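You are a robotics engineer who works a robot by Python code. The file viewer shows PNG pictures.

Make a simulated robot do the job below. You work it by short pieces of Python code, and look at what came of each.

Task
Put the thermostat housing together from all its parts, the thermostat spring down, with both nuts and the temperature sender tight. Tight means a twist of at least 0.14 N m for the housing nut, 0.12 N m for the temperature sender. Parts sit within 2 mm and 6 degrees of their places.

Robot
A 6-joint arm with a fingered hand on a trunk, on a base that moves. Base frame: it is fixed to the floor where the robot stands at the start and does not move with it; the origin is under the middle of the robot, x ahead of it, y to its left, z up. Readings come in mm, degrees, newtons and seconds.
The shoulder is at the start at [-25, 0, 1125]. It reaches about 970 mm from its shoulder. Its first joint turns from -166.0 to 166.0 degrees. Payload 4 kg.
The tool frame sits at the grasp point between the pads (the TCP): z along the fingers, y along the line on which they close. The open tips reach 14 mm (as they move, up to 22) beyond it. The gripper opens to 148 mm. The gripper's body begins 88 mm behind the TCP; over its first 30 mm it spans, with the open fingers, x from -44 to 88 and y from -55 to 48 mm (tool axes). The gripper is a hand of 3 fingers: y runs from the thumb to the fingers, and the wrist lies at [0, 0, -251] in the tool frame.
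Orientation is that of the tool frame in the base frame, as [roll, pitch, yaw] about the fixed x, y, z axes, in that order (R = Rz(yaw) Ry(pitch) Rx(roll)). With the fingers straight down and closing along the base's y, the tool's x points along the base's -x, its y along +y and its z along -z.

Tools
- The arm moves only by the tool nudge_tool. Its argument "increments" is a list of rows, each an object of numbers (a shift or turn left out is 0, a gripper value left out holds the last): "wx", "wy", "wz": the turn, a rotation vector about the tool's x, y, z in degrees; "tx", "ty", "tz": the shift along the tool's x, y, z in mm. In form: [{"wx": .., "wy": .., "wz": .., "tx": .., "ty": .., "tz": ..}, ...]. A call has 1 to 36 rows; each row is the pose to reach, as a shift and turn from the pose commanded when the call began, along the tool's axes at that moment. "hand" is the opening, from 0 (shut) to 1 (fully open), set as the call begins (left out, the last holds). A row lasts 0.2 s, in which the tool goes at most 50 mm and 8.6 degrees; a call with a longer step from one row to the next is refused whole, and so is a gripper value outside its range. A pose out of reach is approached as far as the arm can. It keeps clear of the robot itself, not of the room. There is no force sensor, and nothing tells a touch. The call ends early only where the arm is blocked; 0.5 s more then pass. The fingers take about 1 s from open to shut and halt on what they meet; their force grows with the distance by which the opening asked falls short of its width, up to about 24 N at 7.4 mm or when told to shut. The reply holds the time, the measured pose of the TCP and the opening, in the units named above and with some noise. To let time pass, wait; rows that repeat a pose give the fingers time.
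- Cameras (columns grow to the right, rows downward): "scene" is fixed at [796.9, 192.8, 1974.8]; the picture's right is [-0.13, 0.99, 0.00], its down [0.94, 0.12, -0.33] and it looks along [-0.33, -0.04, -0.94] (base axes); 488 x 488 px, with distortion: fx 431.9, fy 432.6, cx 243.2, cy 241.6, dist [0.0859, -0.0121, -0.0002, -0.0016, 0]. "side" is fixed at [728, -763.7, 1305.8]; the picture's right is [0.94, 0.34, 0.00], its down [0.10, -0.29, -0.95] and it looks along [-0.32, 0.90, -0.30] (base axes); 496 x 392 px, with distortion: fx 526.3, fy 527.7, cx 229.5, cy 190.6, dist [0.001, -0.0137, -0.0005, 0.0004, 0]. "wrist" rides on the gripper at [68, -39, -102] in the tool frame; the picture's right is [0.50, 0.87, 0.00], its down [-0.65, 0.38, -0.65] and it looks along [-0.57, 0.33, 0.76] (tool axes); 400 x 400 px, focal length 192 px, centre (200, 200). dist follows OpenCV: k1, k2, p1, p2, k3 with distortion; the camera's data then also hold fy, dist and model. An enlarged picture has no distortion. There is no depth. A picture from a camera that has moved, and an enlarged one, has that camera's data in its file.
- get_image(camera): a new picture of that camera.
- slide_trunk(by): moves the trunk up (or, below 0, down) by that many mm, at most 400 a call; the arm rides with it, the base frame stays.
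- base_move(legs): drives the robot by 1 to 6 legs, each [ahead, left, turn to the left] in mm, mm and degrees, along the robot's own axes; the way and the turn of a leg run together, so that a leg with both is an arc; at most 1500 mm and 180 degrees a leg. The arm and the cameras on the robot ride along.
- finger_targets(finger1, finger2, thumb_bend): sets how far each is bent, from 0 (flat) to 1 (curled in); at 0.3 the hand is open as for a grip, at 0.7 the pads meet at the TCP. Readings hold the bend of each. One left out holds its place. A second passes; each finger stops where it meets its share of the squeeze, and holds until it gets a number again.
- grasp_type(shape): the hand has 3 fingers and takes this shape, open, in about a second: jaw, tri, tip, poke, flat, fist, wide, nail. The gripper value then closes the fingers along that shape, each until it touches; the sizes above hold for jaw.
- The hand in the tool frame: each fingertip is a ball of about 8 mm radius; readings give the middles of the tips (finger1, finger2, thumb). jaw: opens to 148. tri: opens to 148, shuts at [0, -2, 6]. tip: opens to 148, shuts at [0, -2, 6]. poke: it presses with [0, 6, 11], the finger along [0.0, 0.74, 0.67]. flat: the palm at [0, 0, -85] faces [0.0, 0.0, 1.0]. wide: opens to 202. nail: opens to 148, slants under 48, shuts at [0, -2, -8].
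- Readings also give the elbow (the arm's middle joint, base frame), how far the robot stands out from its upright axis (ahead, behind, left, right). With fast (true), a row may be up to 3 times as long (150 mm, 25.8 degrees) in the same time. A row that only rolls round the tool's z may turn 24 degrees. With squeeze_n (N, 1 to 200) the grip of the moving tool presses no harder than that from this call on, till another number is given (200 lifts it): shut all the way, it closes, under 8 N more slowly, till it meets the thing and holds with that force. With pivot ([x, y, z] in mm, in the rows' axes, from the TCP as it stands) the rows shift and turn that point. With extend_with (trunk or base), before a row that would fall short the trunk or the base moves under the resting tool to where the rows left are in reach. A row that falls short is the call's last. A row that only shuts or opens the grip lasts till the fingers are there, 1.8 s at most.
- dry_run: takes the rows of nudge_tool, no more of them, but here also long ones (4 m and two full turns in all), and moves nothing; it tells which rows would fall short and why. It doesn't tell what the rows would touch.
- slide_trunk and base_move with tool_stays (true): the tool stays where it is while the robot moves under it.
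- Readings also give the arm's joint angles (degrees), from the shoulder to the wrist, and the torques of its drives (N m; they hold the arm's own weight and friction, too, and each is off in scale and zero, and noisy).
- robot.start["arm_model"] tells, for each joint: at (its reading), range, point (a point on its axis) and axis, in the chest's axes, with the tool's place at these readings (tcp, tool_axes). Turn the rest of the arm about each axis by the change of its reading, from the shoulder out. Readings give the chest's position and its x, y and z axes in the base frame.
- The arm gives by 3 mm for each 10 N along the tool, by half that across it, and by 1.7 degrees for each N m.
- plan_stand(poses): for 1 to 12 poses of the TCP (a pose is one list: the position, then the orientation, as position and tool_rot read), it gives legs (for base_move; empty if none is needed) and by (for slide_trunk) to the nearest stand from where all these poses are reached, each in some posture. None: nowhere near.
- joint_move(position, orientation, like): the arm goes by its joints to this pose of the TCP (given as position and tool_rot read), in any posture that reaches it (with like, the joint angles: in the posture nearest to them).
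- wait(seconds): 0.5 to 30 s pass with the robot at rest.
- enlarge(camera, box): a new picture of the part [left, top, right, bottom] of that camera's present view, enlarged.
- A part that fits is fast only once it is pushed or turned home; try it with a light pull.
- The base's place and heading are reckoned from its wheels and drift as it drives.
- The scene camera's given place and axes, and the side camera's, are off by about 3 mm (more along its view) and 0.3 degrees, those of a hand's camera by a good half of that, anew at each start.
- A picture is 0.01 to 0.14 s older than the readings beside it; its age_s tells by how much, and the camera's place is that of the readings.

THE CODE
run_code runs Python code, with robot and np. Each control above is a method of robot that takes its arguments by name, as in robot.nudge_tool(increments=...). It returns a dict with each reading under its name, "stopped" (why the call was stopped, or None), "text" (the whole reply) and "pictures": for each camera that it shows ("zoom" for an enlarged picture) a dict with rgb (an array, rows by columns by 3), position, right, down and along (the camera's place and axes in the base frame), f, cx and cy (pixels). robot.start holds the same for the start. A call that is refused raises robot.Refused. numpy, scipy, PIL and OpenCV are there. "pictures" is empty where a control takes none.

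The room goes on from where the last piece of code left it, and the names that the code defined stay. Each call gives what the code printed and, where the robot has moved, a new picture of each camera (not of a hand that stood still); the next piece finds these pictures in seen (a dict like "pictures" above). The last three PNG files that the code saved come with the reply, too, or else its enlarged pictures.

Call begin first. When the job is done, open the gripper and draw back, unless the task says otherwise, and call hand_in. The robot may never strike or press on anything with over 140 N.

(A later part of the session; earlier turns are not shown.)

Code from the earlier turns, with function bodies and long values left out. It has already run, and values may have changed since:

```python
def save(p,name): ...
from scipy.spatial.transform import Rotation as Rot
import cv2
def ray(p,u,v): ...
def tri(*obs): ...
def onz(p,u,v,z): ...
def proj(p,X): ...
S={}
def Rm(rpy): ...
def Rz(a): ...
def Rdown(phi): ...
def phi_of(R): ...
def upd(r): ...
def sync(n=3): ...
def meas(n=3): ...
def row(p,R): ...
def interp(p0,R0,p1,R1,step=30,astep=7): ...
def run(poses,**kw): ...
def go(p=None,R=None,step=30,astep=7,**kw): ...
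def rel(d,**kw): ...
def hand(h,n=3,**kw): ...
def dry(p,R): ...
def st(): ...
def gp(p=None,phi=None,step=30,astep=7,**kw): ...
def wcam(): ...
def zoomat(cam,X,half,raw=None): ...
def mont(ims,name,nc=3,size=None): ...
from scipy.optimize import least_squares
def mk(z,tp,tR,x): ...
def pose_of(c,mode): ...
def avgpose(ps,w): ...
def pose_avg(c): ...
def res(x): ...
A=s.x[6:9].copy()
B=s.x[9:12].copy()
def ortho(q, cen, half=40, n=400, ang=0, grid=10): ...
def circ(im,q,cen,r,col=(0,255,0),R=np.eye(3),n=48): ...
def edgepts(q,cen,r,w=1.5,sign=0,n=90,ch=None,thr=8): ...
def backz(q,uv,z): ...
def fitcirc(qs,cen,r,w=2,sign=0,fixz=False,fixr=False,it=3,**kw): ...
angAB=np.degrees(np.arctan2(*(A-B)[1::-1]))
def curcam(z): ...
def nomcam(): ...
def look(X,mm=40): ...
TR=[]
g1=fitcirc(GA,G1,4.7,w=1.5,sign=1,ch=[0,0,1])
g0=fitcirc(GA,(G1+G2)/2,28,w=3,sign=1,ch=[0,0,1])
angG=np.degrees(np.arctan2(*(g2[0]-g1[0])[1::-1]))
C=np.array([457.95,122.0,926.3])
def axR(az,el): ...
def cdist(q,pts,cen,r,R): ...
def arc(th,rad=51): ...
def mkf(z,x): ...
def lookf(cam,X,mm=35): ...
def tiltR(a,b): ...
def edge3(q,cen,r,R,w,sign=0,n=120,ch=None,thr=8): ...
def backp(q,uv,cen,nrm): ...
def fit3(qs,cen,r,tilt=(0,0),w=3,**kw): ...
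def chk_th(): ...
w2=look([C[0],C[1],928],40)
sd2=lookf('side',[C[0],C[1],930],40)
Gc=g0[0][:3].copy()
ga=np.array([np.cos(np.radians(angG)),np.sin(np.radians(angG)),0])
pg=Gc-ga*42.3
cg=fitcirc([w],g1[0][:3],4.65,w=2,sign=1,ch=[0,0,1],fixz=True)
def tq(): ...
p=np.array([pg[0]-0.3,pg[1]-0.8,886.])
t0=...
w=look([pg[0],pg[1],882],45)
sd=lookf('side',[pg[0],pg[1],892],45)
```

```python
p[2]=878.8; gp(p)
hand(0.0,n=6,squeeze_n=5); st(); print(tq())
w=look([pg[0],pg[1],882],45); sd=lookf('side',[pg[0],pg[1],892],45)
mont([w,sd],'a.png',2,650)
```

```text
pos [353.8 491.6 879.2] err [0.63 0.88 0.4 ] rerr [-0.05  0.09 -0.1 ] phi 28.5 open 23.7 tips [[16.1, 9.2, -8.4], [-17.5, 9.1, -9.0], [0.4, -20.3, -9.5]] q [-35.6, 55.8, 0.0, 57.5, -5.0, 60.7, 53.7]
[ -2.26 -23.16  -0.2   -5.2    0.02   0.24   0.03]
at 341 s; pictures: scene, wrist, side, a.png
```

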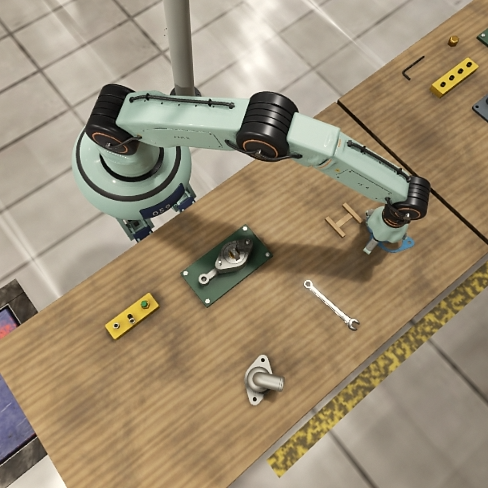

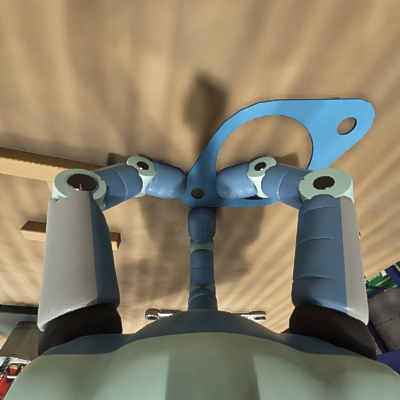

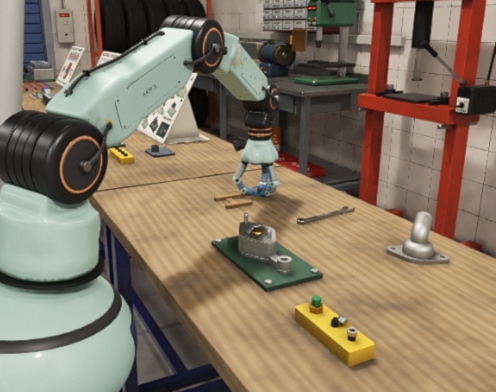

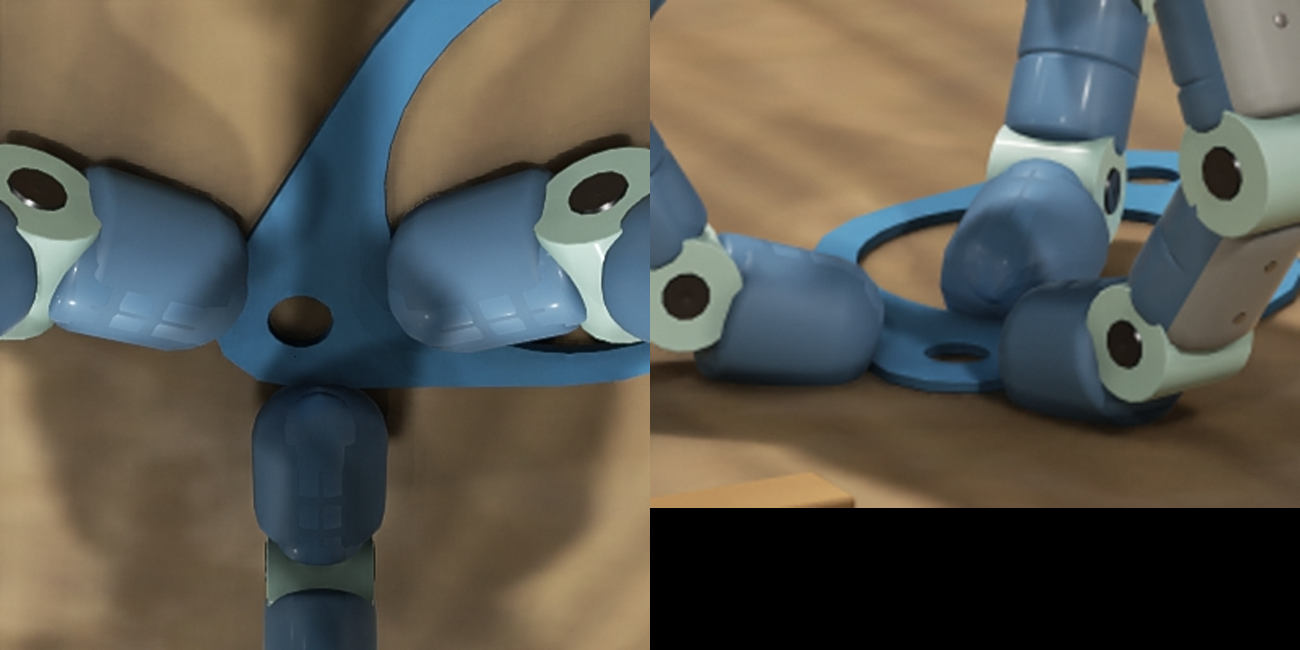

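```python
rel([0,0,9],step=4.5); st()
w=look([pg[0],pg[1]+40,888],70); sd=lookf('side',[pg[0],pg[1]+30,892],55)
mont([w,sd],'a.png',2,650)
```

```text
pos [353.7 491.6 888.1] err [0.53 0.88 0.3 ] rerr [-0.05  0.09 -0.1 ] phi 28.5 open 23.3 tips [[16.1, 9.2, -8.4], [-17.1, 9.4, -7.6], [0.4, -20.3, -9.5]] q [-35.6, 55.1, 0.0, 57.5, -5.0, 61.4, 53.6]
at 341 s; pictures: scene, wrist, side, a.png
```

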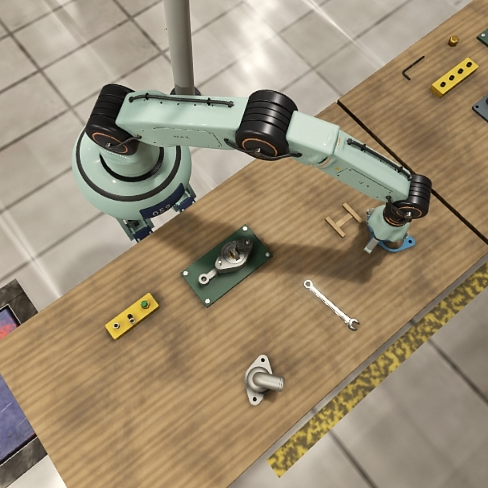

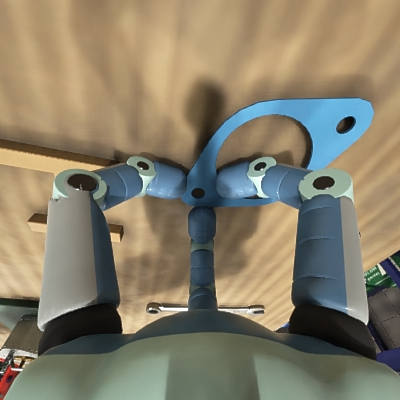

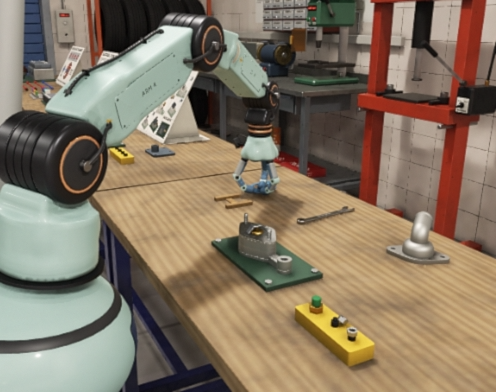

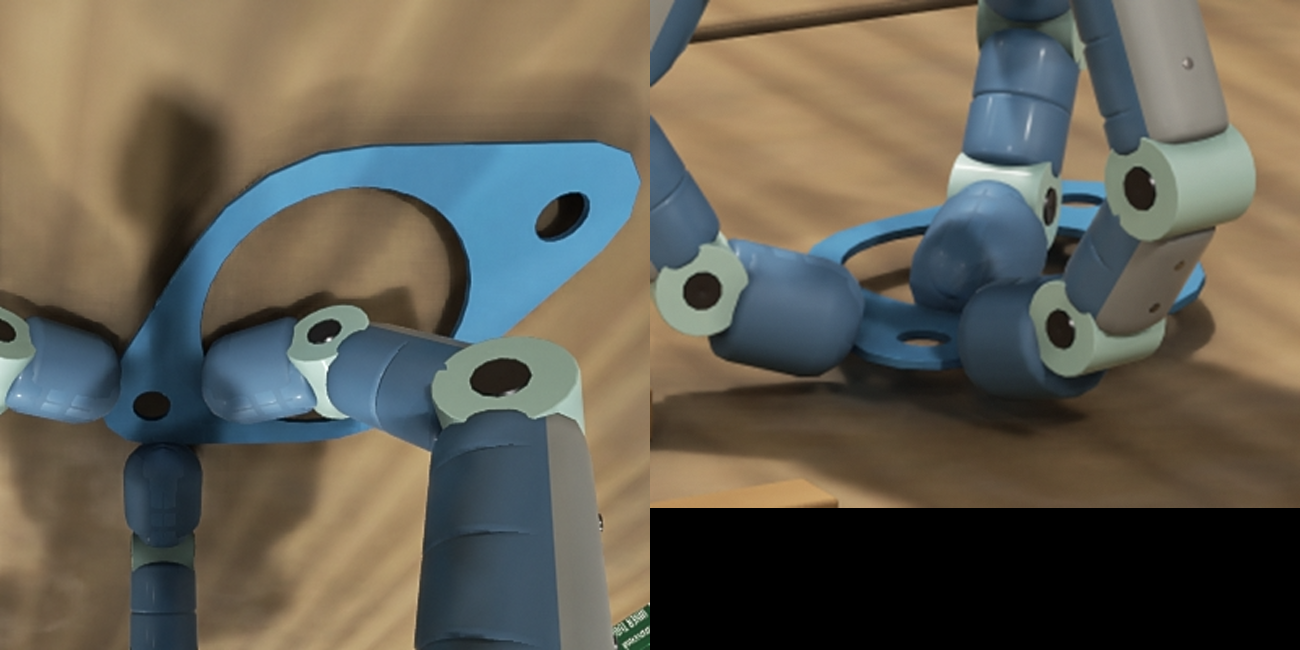

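```python
def fitmodel(qs,cen,R0,circles,w=1.5,it=4,fix=None,**kw):
    # circles: (offset xyz in the part frame, r, sign)
    x=np.zeros(6)
    def pose(y): return np.array(cen)+y[:3], Rot.from_rotvec(np.radians(y[3:])).as_matrix()@R0
    for j in range(it):
        c,R=pose(x); E=[(q,o,r,edge3(q,c+R@np.array(o),r,R,w if j<2 else 1.0,sign=sg,n=int(40+3*r),**kw)) for q in qs for o,r,sg in circles]
        def f(y):
            c,R=pose(y)
            o_=[np.linalg.norm(backp(q,e,c+R@np.array(o),R[:,2])-(c+R@np.array(o)),axis=1)-r for q,o,r,e in E if len(e)]
            return np.r_[np.concatenate(o_),y*(np.array(fix) if fix is not None else 0.01)]
        s=least_squares(f,x,loss='cauchy',f_scale=0.2); x=s.x
    c,R=pose(x); return c,R,float(np.median(np.abs(s.fun))),[len(e[3]) for e in E]
GM=[((45,0,0),4.65,1),((-45,0,0),4.65,1),((0,0,0),28.15,1)]
gT=S['R'].T@(Gc-np.array([353.6,491.6,879.3])); gR=S['R'].T@Rz(angG)
def chk_g(show=True):
    global gT,gR
    X=S['p']+S['R']@gT; q=look(X,66)
    c,R,e,n=fitmodel([q],q['ap']+q['aR']@gT,q['aR']@gR,GM,w=2,ch=[-1,0,1],thr=10)
    gT=q['aR'].T@(c-q['ap']); gR=q['aR'].T@R
    print('in hand',gT,'world',c,'rpy',Rot.from_matrix(R).as_euler('xyz',degrees=True),'holes',c+R[:,0]*45,c-R[:,0]*45,e,n)
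    im=q['rgb'].copy()
    for o,r,_ in GM: circ(im,q,c+R@np.array(o),r,(255,0,0),R=R,n=int(10+r))
    return q,im,c,R
_,i1,_,_=chk_g()
rel([0,0,16],step=5); gp([420,380,905],50,step=10,astep=3); st()
_,i2,_,_=chk_g()
mont([i1,i2],'a.png',2,600)
```

```text
in hand [36.48 20.86  0.46] world [354.38 533.01 887.  ] rpy [ 1.25  0.27 88.21] holes [355.79 577.99 886.79] [352.97 488.03 887.21] 0.07572431002180124 [43, 0, 68]
pos [420.6 381.  905.3] err [0.6 1.  0.3] rerr [-0.08  0.06 -0.2 ] phi 49.8 open 23.3 tips [[16.1, 9.2, -8.4], [-17.1, 9.4, -7.6], [0.6, -19.7, -7.7]] q [-27.2, 39.0, 0.0, 85.9, -4.6, 48.5, 24.6]
in hand [36.41 20.69  0.36] world [406.04 419.77 905.27] rpy [  1.34   0.93 109.54] holes [390.99 462.17 904.55] [421.09 377.36 906.  ] 0.11467147186101467 [53, 34, 74]
at 345 s; pictures: scene, wrist, side, a.png
```

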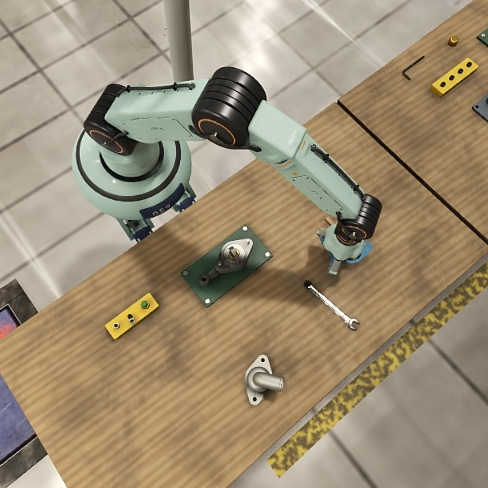

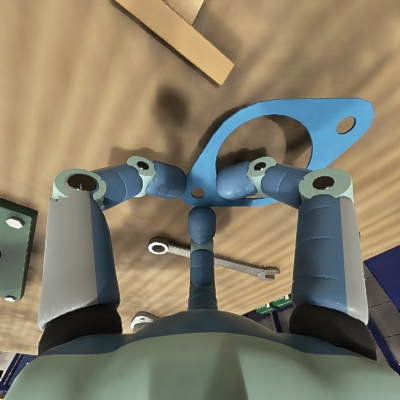

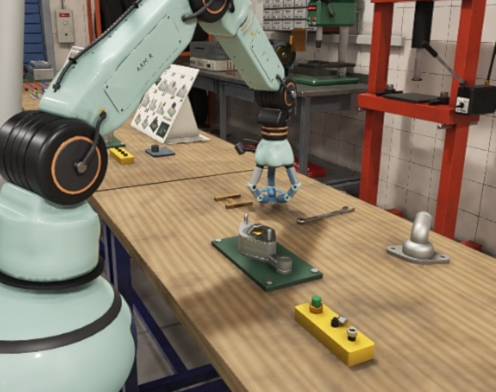

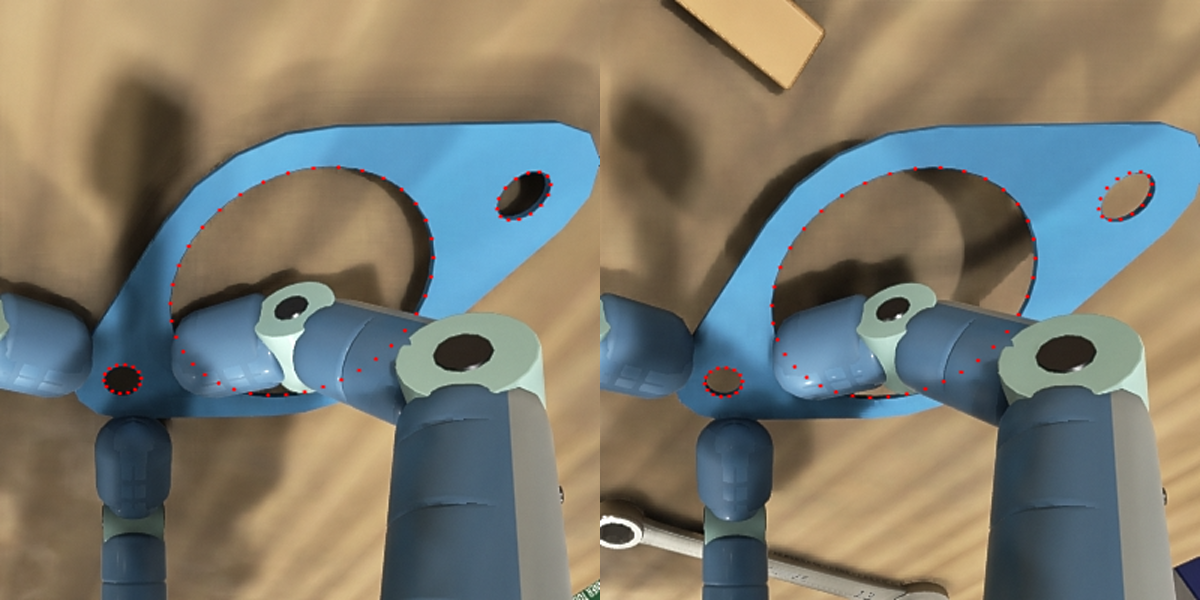

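```python
def place_pose(cen,ang,pT,pR):
    # upright tool pose putting the part frame's origin at cen and its x axis at ang
    a=Rdown(0)@pR[:,0]; ph=ang-np.degrees(np.arctan2(a[1],a[0])); ph=S['phi']+((ph-S['phi']+180)%360-180)
    return np.array(cen)-Rdown(ph)@pT,ph
gp([470,270,915],65,step=10,astep=3); gp([490,220,968],step=8)
p,ph=place_pose([458.05,122.0,968],angAB,gT,gR); print(p,ph)
gp(p,ph,step=10,astep=3); rel([0,0,-13],step=4); st()
q,im,c,R=chk_g()
wa=look(A,14); wb=look(B,14); sd=lookf('side',[C[0],C[1],945],50)
ims=[]
for w,X in ((wa,A),(wb,B)):
    i=w['rgb'].copy(); circ(i,w,X,3,(255,0,0),n=16); ims.append(i)
mont([im,sd]+ims,'a.png',2,600)
```

```text
[488.33  93.07 968.36] 75.92142239288552
pos [487.6  93.8 954.3] err [-0.73  0.73 -1.06] rerr [-0.12 -0.07 -0.02] phi 75.9 open 22.4 tips [[16.4, 8.1, -9.2], [-17.1, 9.4, -7.6], [-0.1, -19.5, -6.5]] q [-1.4, 8.6, 0.0, 130.4, -0.4, 33.4, -29.7]
in hand [36.18 20.3  -1.86] world [458.04 121.95 956.33] rpy [  0.46  -2.68 135.2 ] holes [426.14 153.62 958.44] [489.93  90.28 954.22] 0.13235056877551798 [53, 0, 80]
at 355 s; pictures: scene, wrist, side, a.png
```

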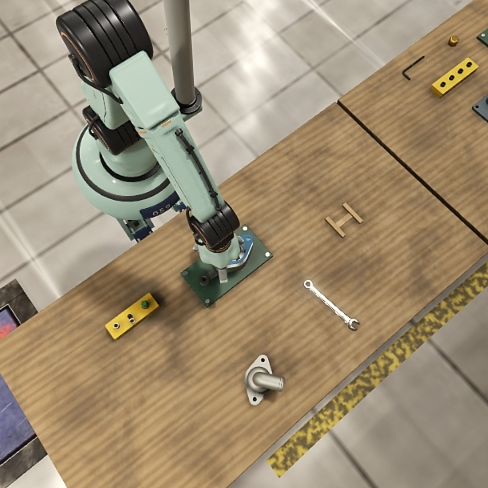

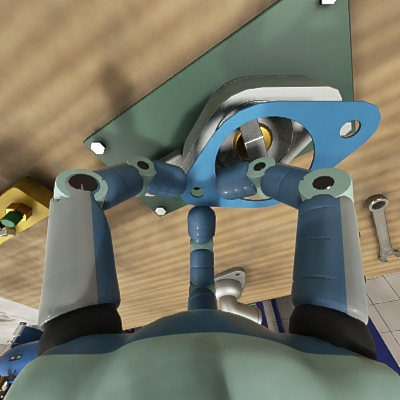

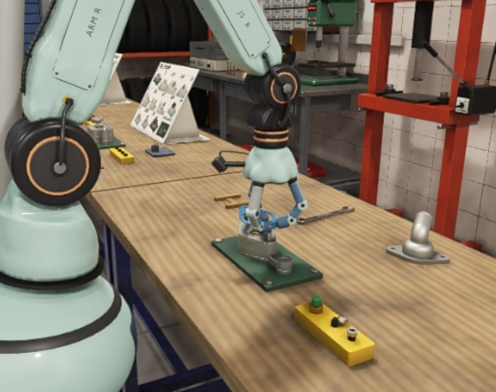

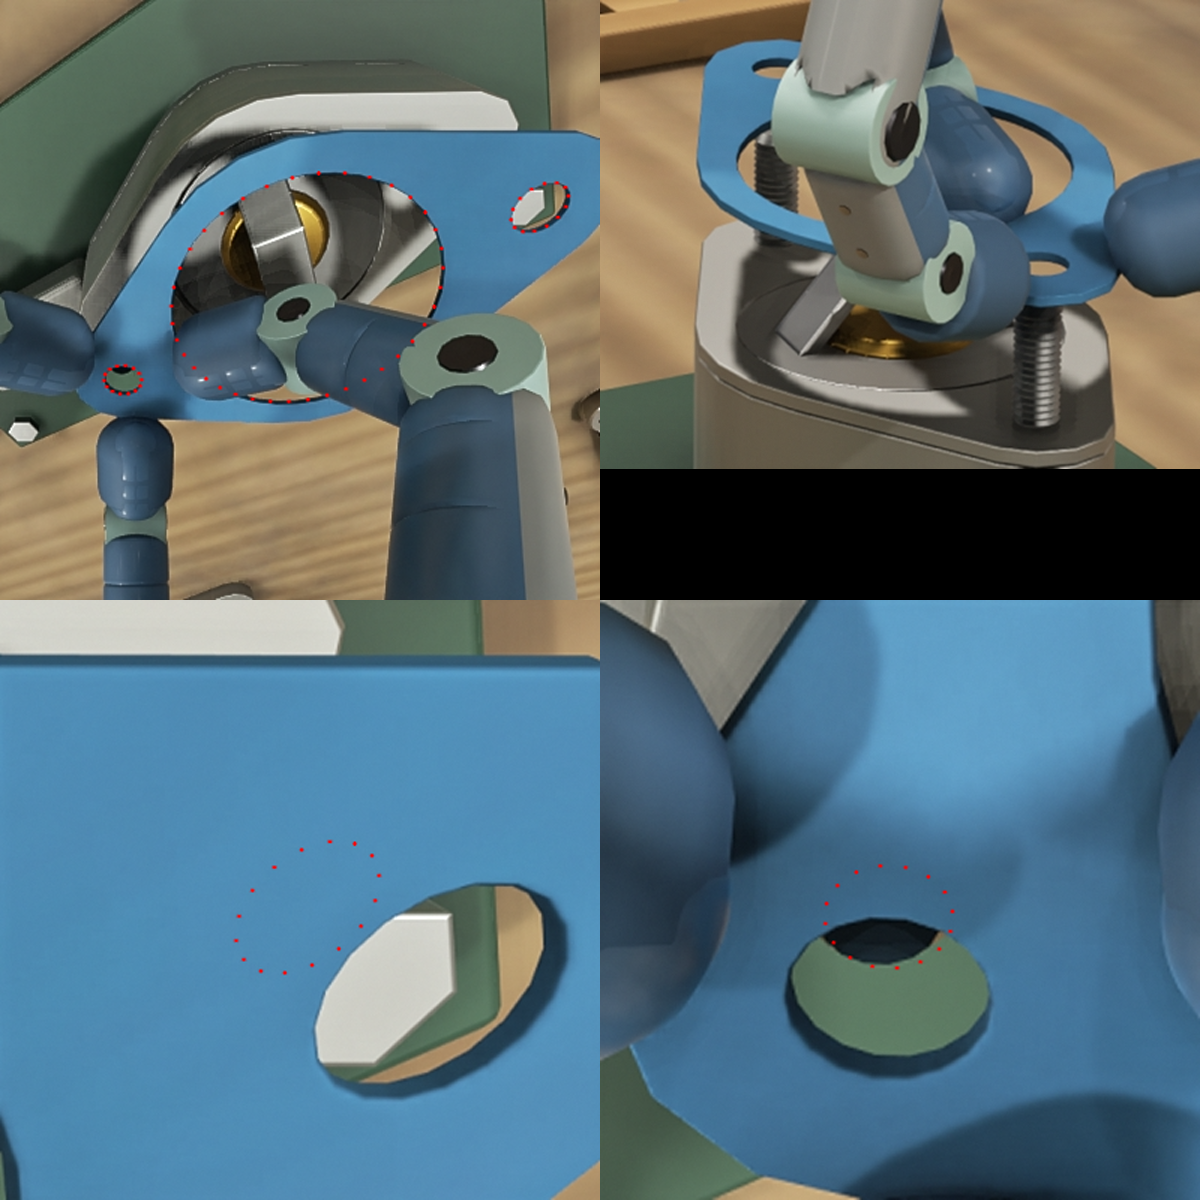

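```python
rel([0.1,0.1,-7],step=2); st()
wa=look(A,14); wb=look(B,14); sd=lookf('side',[C[0],C[1],945],50)
mont([wa,wb,sd],'a.png',3,500)
```

```text
pos [488.2  93.6 948.3] err [-0.23  0.43 -0.06] rerr [-0.12 -0.07 -0.02] phi 75.9 open 22.9 tips [[15.9, 8.7, -7.7], [-16.2, 9.1, -7.8], [-0.5, -20.4, -7.9]] q [-1.4, 9.4, 0.0, 130.6, -0.4, 32.3, -29.7]
at 356 s; pictures: scene, wrist, side, a.png
```

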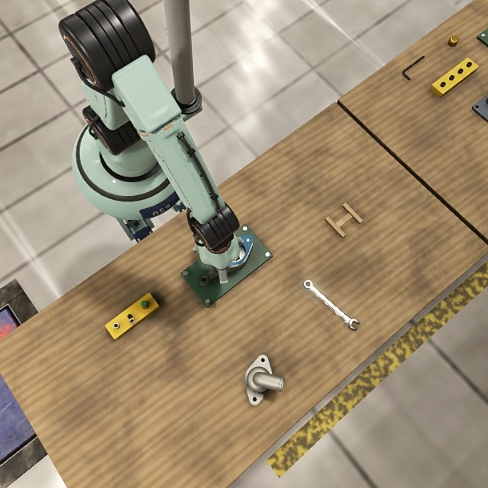

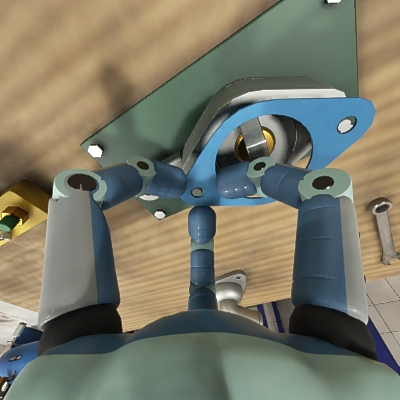

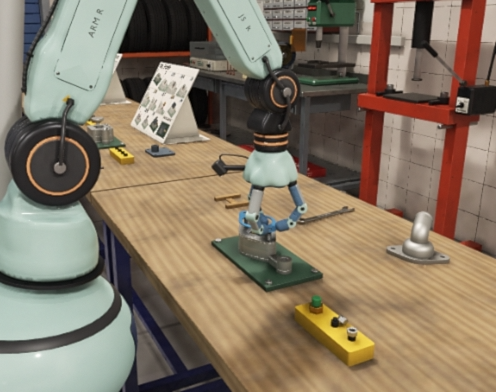

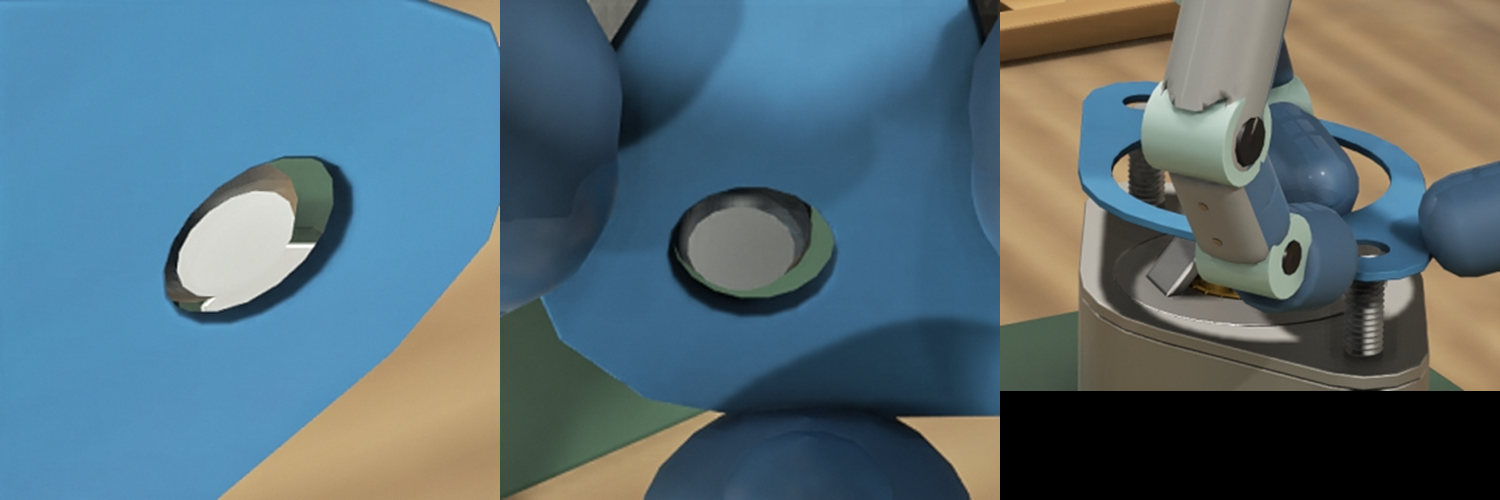

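```python
rel([0.15,-0.55,-1],step=2); rel([0,0,-6.5],step=1.5); st(); print(tq())
wa=look(A,14); wb=look(B,14); sd=lookf('side',[C[0],C[1],945],50)
mont([wa,wb,sd],'a.png',3,500)
```

```text
pos [489.4  94.2 941.3] err [0.82 1.58 0.44] rerr [-0.12 -0.07 -0.02] phi 75.9 open 23.0 tips [[15.9, 8.7, -7.7], [-16.2, 9.7, -8.1], [-0.5, -20.4, -7.9]] q [-1.3, 10.5, 0.0, 130.9, -0.4, 30.9, -29.8]
[ -0.08 -12.23  -0.14  -4.06  -0.04   0.06   0.03]
at 358 s; pictures: scene, wrist, side, a.png
```

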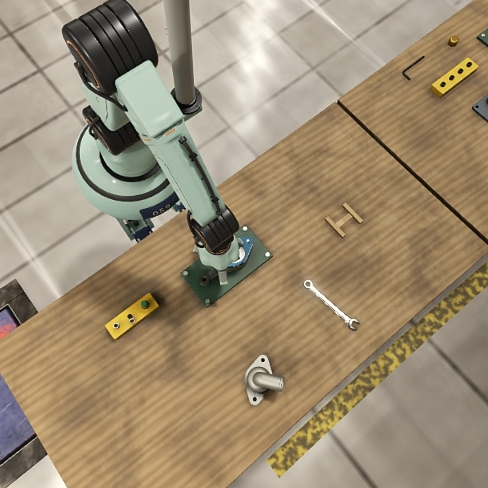

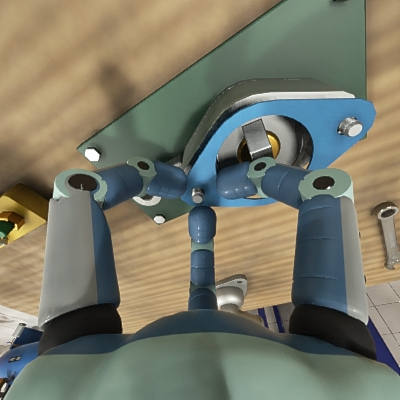

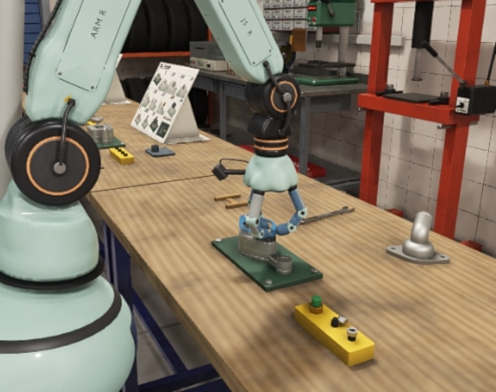

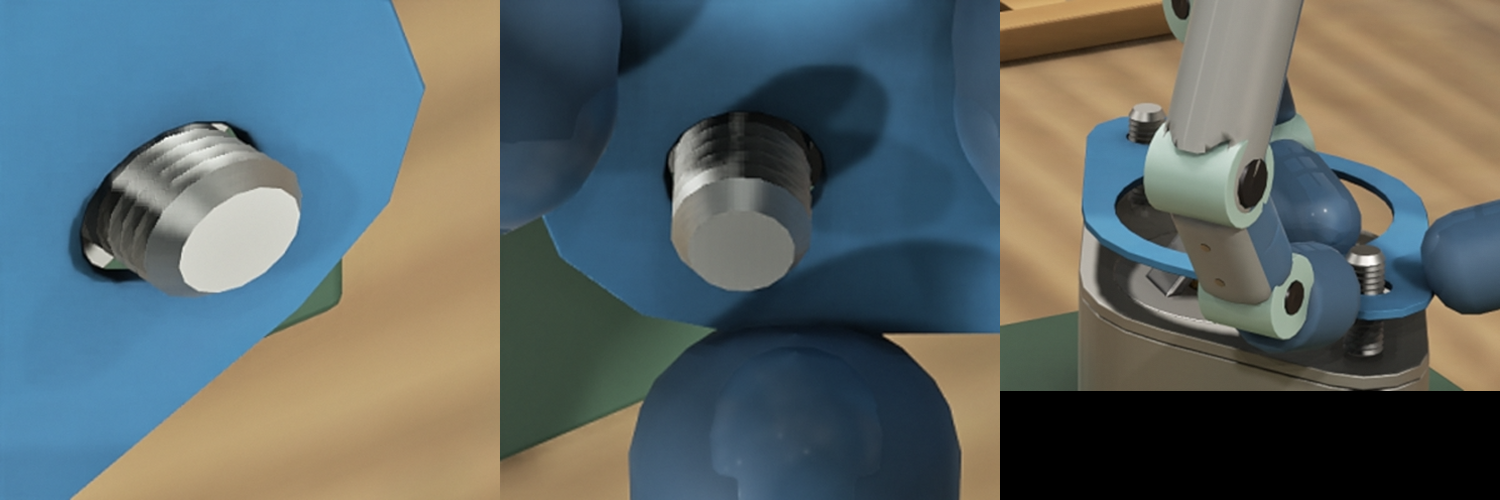

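```python
t0=tq()
for k in range(4):
    rel([0,0,-1]); print(S['p'][2],S['pm'],tq())
    if tq()[3]-t0[3]>0.45: rel([0,0,1]); break
hand(0.25,n=6); st()
sd0=lookf('side',[C[0],C[1],940],50)
rel([0,0,20],step=4); gp([C[0],C[1],1000],step=10); upd(robot.grasp_type(shape='jaw')); 
w=look([C[0],C[1],928],62); sd=lookf('side',[C[0],C[1],935],45)
mont([sd0,w,sd],'a.png',3,500)
```

```text
939.8590780333349 [488.   93.6 940. ] [ -0.57 -12.43  -0.18  -3.87  -0.15   0.01   0.06]
938.8590780333349 [489.7  94.  940.7] [ -0.68 -12.31  -0.15  -3.9   -0.09   0.13   0.06]
937.8590780333349 [488.5  94.7 938.3] [ -0.23 -11.9   -0.18  -3.89  -0.02   0.03   0.  ]
936.8590780333349 [489.1  94.2 936.7] [ -0.04 -12.36  -0.16  -3.98   0.02   0.12   0.01]
pos [488.7  92.6 937.8] err [ 0.12 -0.02  0.94] rerr [ 0.15  0.17 -0.12] phi 75.8 open 37.7 tips [[22.8, 12.9, -9.7], [-23.7, 12.9, -7.4], [0.1, -26.5, -7.7]] q [-1.0, 10.9, 0.0, 131.1, 0.2, 30.3, -30.6]
at 366 s; pictures: scene, wrist, side, a.png
```

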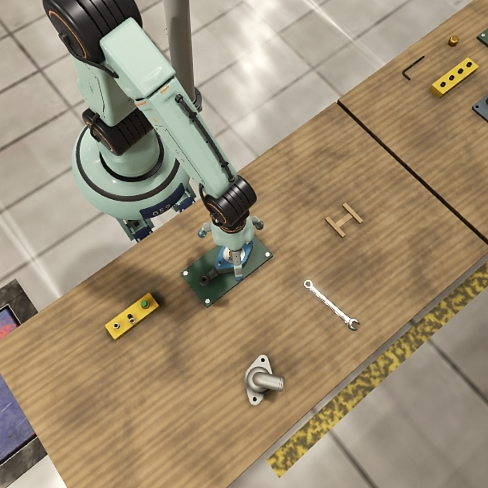

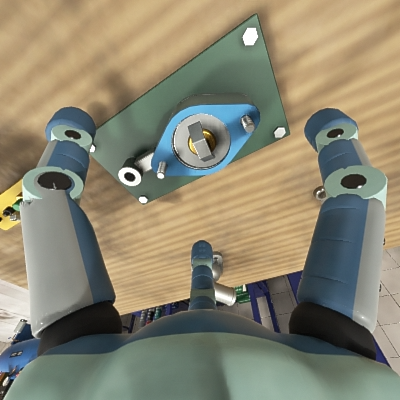

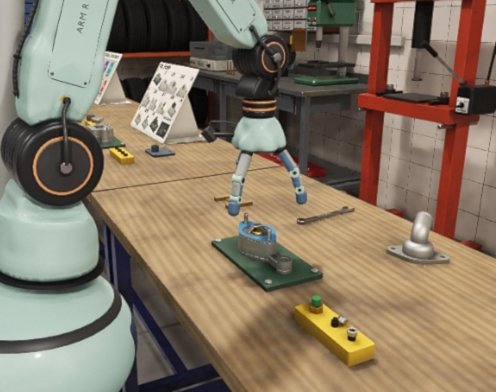

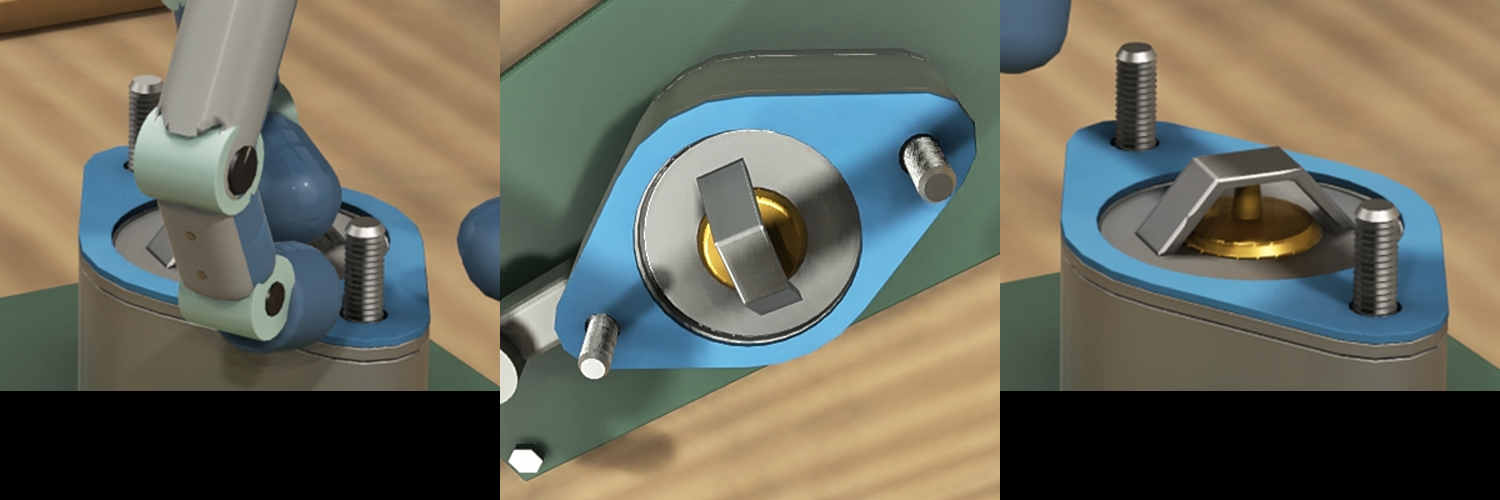

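```python
gp([528,54,985],75.9)
BO=[]
for ph in [135,45,-45,-120]:
    gp(phi=ph); BO.append(look([528.5,53.5,912],18))
bo=fitcirc(BO,[528.5,53.5,912],5.2,w=2,sign=1); print(bo)
bo2=fitcirc(BO,bo[0][:3],12,w=2,sign=-1); print(bo2)
k=400/330
X,e=tri((TR[0][0],181*k,228*k),(TR[1][0],(461-330)*k,218*k),(TR[2][0],(810-660)*k,158*k),(TR[3][0],(1194-990)*k,187*k)); print(X,e)
mont(BO+[ortho(TR[i][0],[X[0],X[1],908],16,400,0,4) for i in range(4)],'a.png',4,350)
```

```text
(array([528.11,  52.7 , 911.47,   6.65]), 0.2339781186432135, 360)
(array([527.87,  53.03, 911.89,  12.96]), 0.16023729447092805, 333)
[608.62 -81.89 922.76] [0.31, 0.31, 0.42, 0.53]
at 378 s; pictures: scene, wrist, side, a.png
```

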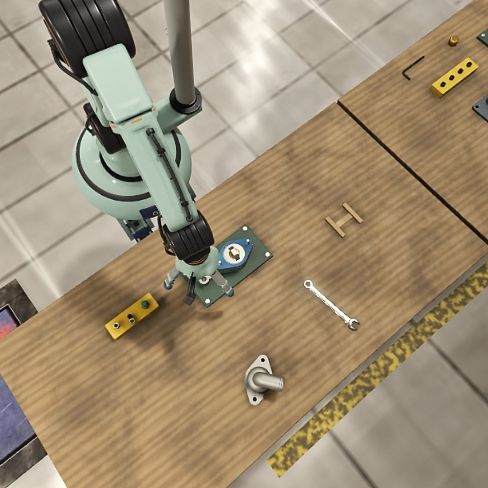

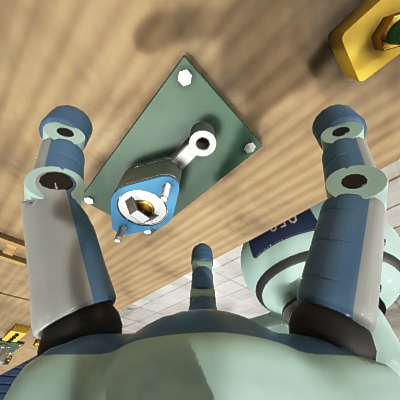

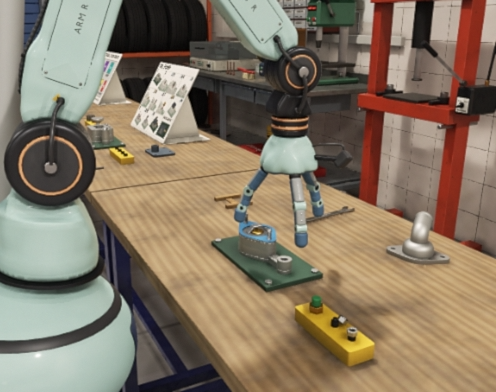

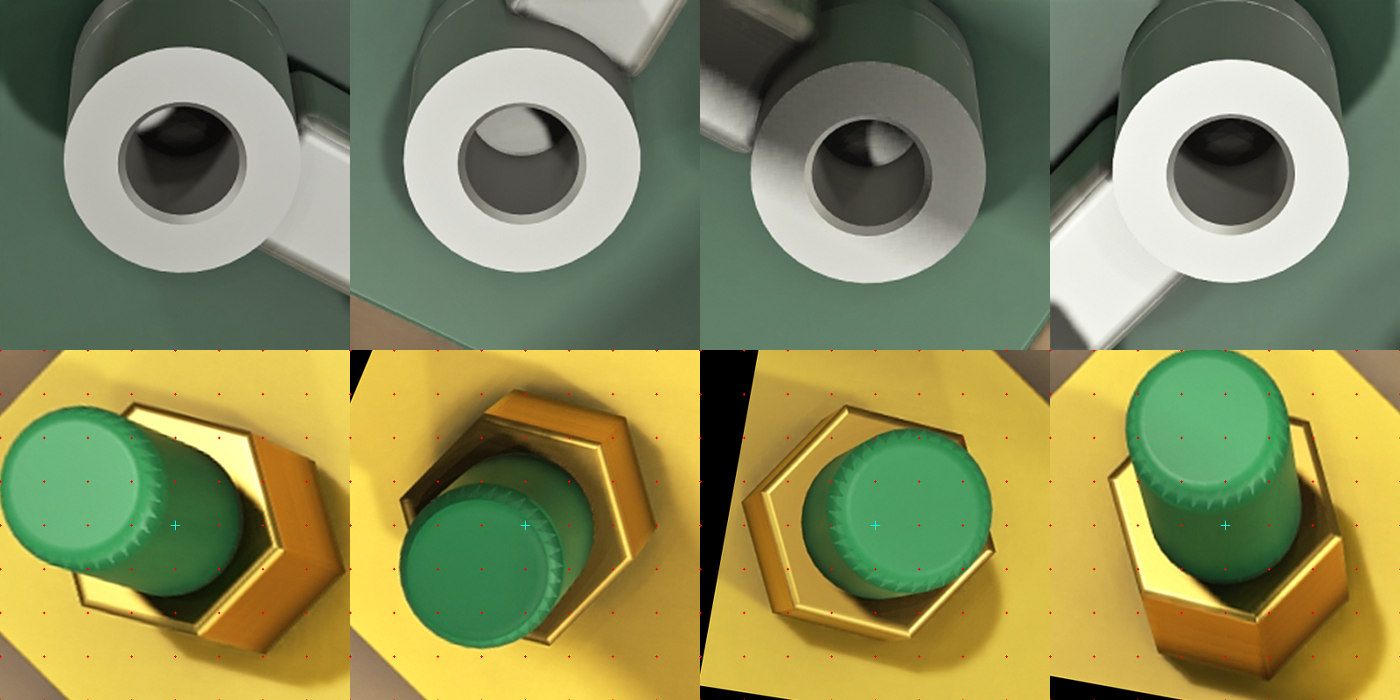

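```python
def hexedges(q,c,af,R,w,sign=0,ch=None,thr=6,m=12):
    g=q['rgb'].astype(np.float32); g=g.mean(2) if ch is None else g@np.array(ch,np.float32); g=cv2.GaussianBlur(g,(0,0),0.7)
    out=[]; rr=np.linspace(af/2-w,af/2+w,61)
    for k in range(6):
        n=R@np.array([np.cos(k*np.pi/3),np.sin(k*np.pi/3),0]); t=np.cross(R[:,2],n)
        P=c+rr[None,:,None]*n+np.linspace(-.22*af,.22*af,m)[:,None,None]*t
        uv=proj(q,P).astype(np.float32); I=cv2.remap(g,uv[...,0],uv[...,1],cv2.INTER_CUBIC)
        D=I[:,4:]-I[:,:-4]; D=np.abs(D) if sign==0 else D*sign; j=D.argmax(1)
        out.append(np.array([uv[i,j[i]+2] for i in range(m) if D[i,j[i]]>thr and 0<j[i]<56]).reshape(-1,2))
    return out
def fithex(qs,cen,af,R0,w=1.2,fix=(0,0,0,1,1,0),it=4,**kw):
    x=np.zeros(6)
    def pose(y): return np.array(cen)+y[:3], Rot.from_rotvec(np.radians(y[3:])).as_matrix()@R0
    for j in range(it):
        c,R=pose(x); E=[(q,k,e) for q in qs for k,e in enumerate(hexedges(q,c,af,R,w if j<2 else 0.7,**kw)) if len(e)]
        def f(y):
            c,R=pose(y)
            return np.r_[np.concatenate([(backp(q,e,c,R[:,2])-c)@(R@np.array([np.cos(k*np.pi/3),np.sin(k*np.pi/3),0]))-af/2 for q,k,e in E]),y*(np.array(fix)*5+0.01)]
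        s=least_squares(f,x,loss='cauchy',f_scale=0.25); x=s.x
    c,R=pose(x); return c,R,float(np.median(np.abs(s.fun))),sum(len(e[2]) for e in E)
def drawhex(im,q,c,af,R,col=(255,0,0)):
    a=np.radians(30+60*np.arange(6)); P=c+af/np.sqrt(3)*(np.outer(np.cos(a),R[:,0])+np.outer(np.sin(a),R[:,1]))
    cv2.polylines(im,[np.round(proj(q,P)*16).astype(np.int32)],True,col,1,cv2.LINE_AA,4)
def rpy(R): return Rot.from_matrix(R).as_euler('xyz',degrees=True)
sq=[t[0] for t in TR]
sc_,sR,e,n=fithex(sq,[608.6,-81.9,909],19,Rz(17)); print(sc_,rpy(sR),e,n)
print('tray',tri((TR[0][0],263*k,100*k),(TR[3][0],(1140-990)*k*0+(1228-990)*k,37*k)))
ims=[]
for q in sq:
    im=q['rgb'].copy(); drawhex(im,q,sc_,19,sR); drawhex(im,q,sc_-[0,0,9],19,sR,(0,0,255)); ims.append(im)
N1,e=tri((TR[0][2],203*k,189*k),(TR[1][2],(475-330)*k,201*k),(TR[2][2],(782-660)*k,157*k),(TR[3][2],(1176-990)*k,140*k)); print(N1,e)
mont(ims+[ortho(t[2],N1,10,400,0,2) for t in TR],'a.png',4,350)
```

```text
[608.75 -81.8  911.34] [-0.    0.01 15.34] 0.16729493161912234 208
tray (array([602.16, -87.27, 890.38]), [4.77, 4.77])
[ 667.26 -139.03  913.76] [0.7, 0.28, 0.2, 0.65]
at 378 s; pictures: a.png
```

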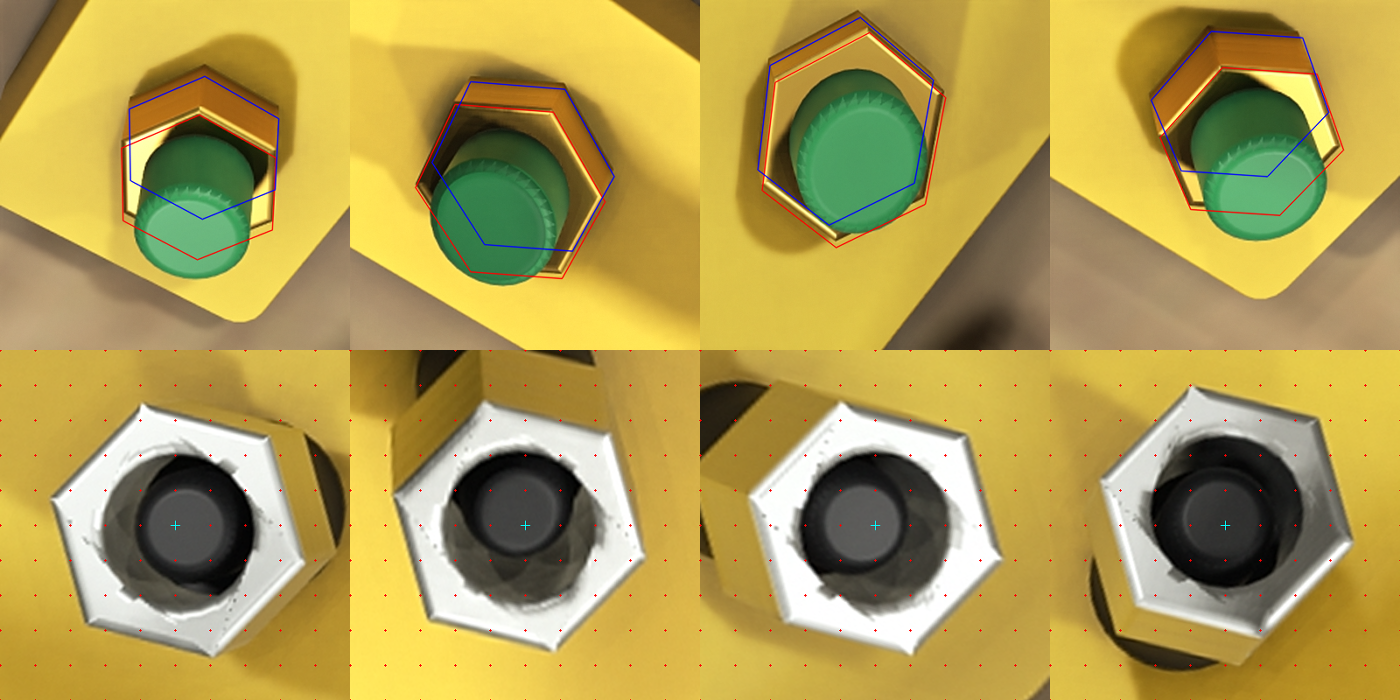

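```python
gp([560,0,985],15.5); gp([608.7,-81.85,960],15.5); hand(0.21,n=8)
gp([608.7,-81.85,922],step=8)
t0=tq()
for z in [919,917,916,915,914.2]:
    gp([608.7,-81.85,z]); print(z,S['pm'],tq())
a=lookf('side',[608.7,-81.85,912],30); b=look([608.7,-81.85,912],28)
hand(0.0,n=5,squeeze_n=12); st(); print(tq())
c=lookf('side',[608.7,-81.85,912],30); d=look([608.7,-81.85,912],28)
mont([a,b,c,d],'a.png',2)
```

```text
919 [608.4 -81.  919.9] [  0.35 -13.27  -0.21  -3.54  -0.06   0.05   0.05]
917 [608.8 -80.9 916.6] [  0.66 -13.38  -0.08  -3.55  -0.01   0.03   0.  ]
916 [608.8 -81.  916.3] [  0.46 -13.2   -0.17  -3.42  -0.11   0.21   0.07]
915 [608.8 -81.  916.2] [  0.47 -11.66  -0.13  -3.48   0.     0.12   0.01]
914.2 [608.8 -81.  916.2] [  0.49 -10.51  -0.36  -2.95   0.01   0.     0.02]
pos [608.3 -81.5 916.2] err [-0.4   0.35  2.  ] rerr [ 0.14  0.25 -0.1 ] phi 15.4 open 16.4 tips [[13.3, 8.0, 4.5], [-14.3, 7.6, 4.9], [0.1, -14.2, 4.5]] q [32.4, 17.3, 0.0, 127.6, 8.8, 29.1, -11.0]
[  0.34 -12.16  -0.01  -3.37   0.04   0.06   0.01]
at 393 s; pictures: scene, wrist, side, a.png
```

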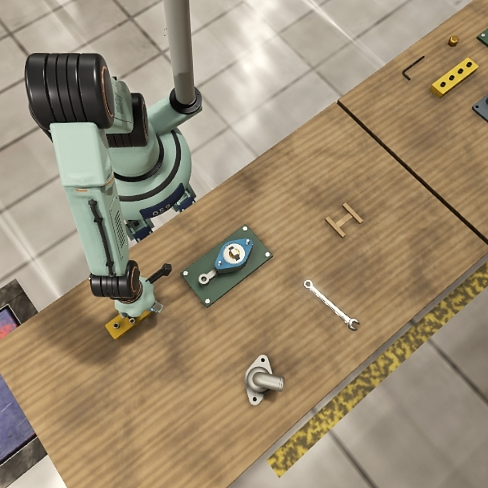

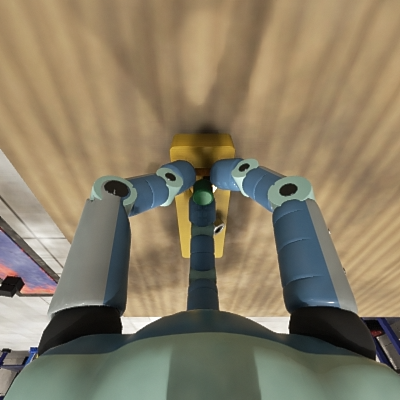

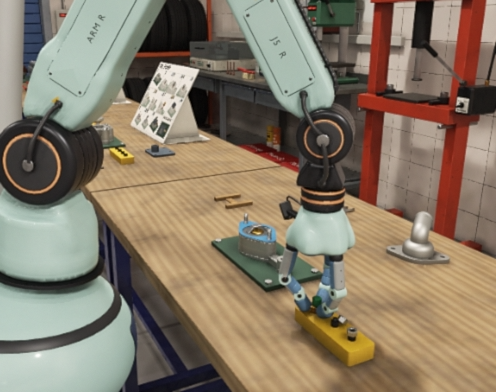

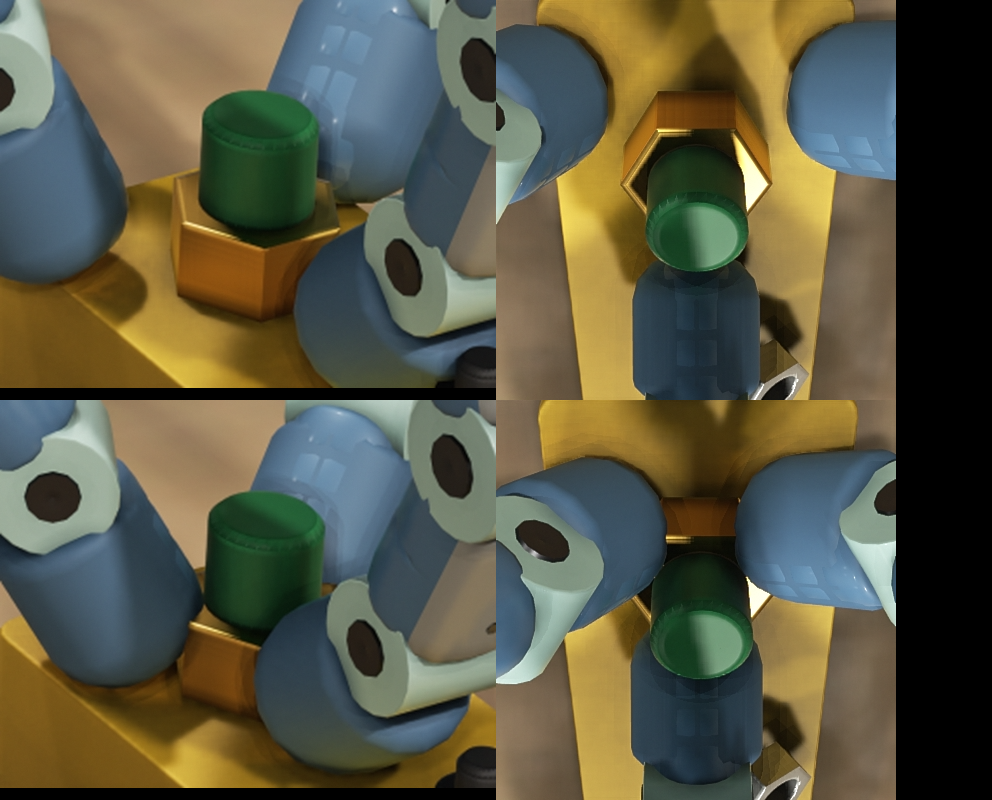

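```python
ims=[]
for dz in (6,8,10):
    rel([0,0,dz],step=2); st(); ims+=[lookf('side',[608.7,-81.85,S['p'][2]-10],30),look([608.7,-81.85,S['p'][2]-4],28)]
mont(ims[0::2]+ims[1::2],'a.png',3)
```

```text
pos [609.1 -80.4 920.5] err [0.4  1.45 0.3 ] rerr [ 0.14  0.25 -0.1 ] phi 15.4 open 16.3 tips [[12.4, 6.9, 4.8], [-12.6, 8.1, 5.3], [0.1, -14.2, 4.5]] q [32.5, 16.8, 0.0, 127.5, 8.7, 29.7, -10.9]
pos [609.5 -82.7 928.8] err [ 0.8  -0.85  0.6 ] rerr [ 0.14  0.25 -0.1 ] phi 15.4 open 16.3 tips [[12.4, 6.9, 4.8], [-12.6, 8.1, 5.3], [0.1, -14.2, 4.5]] q [32.7, 15.6, 0.0, 127.3, 8.4, 31.1, -10.7]
pos [609.4 -82.2 939.4] err [ 0.7  -0.35  1.2 ] rerr [ 0.14  0.25 -0.1 ] phi 15.4 open 16.3 tips [[12.4, 6.9, 4.8], [-12.6, 8.1, 5.3], [0.1, -14.2, 4.5]] q [32.9, 14.2, 0.0, 127.1, 8.0, 32.8, -10.5]
at 396 s; pictures: scene, wrist, side, a.png
```

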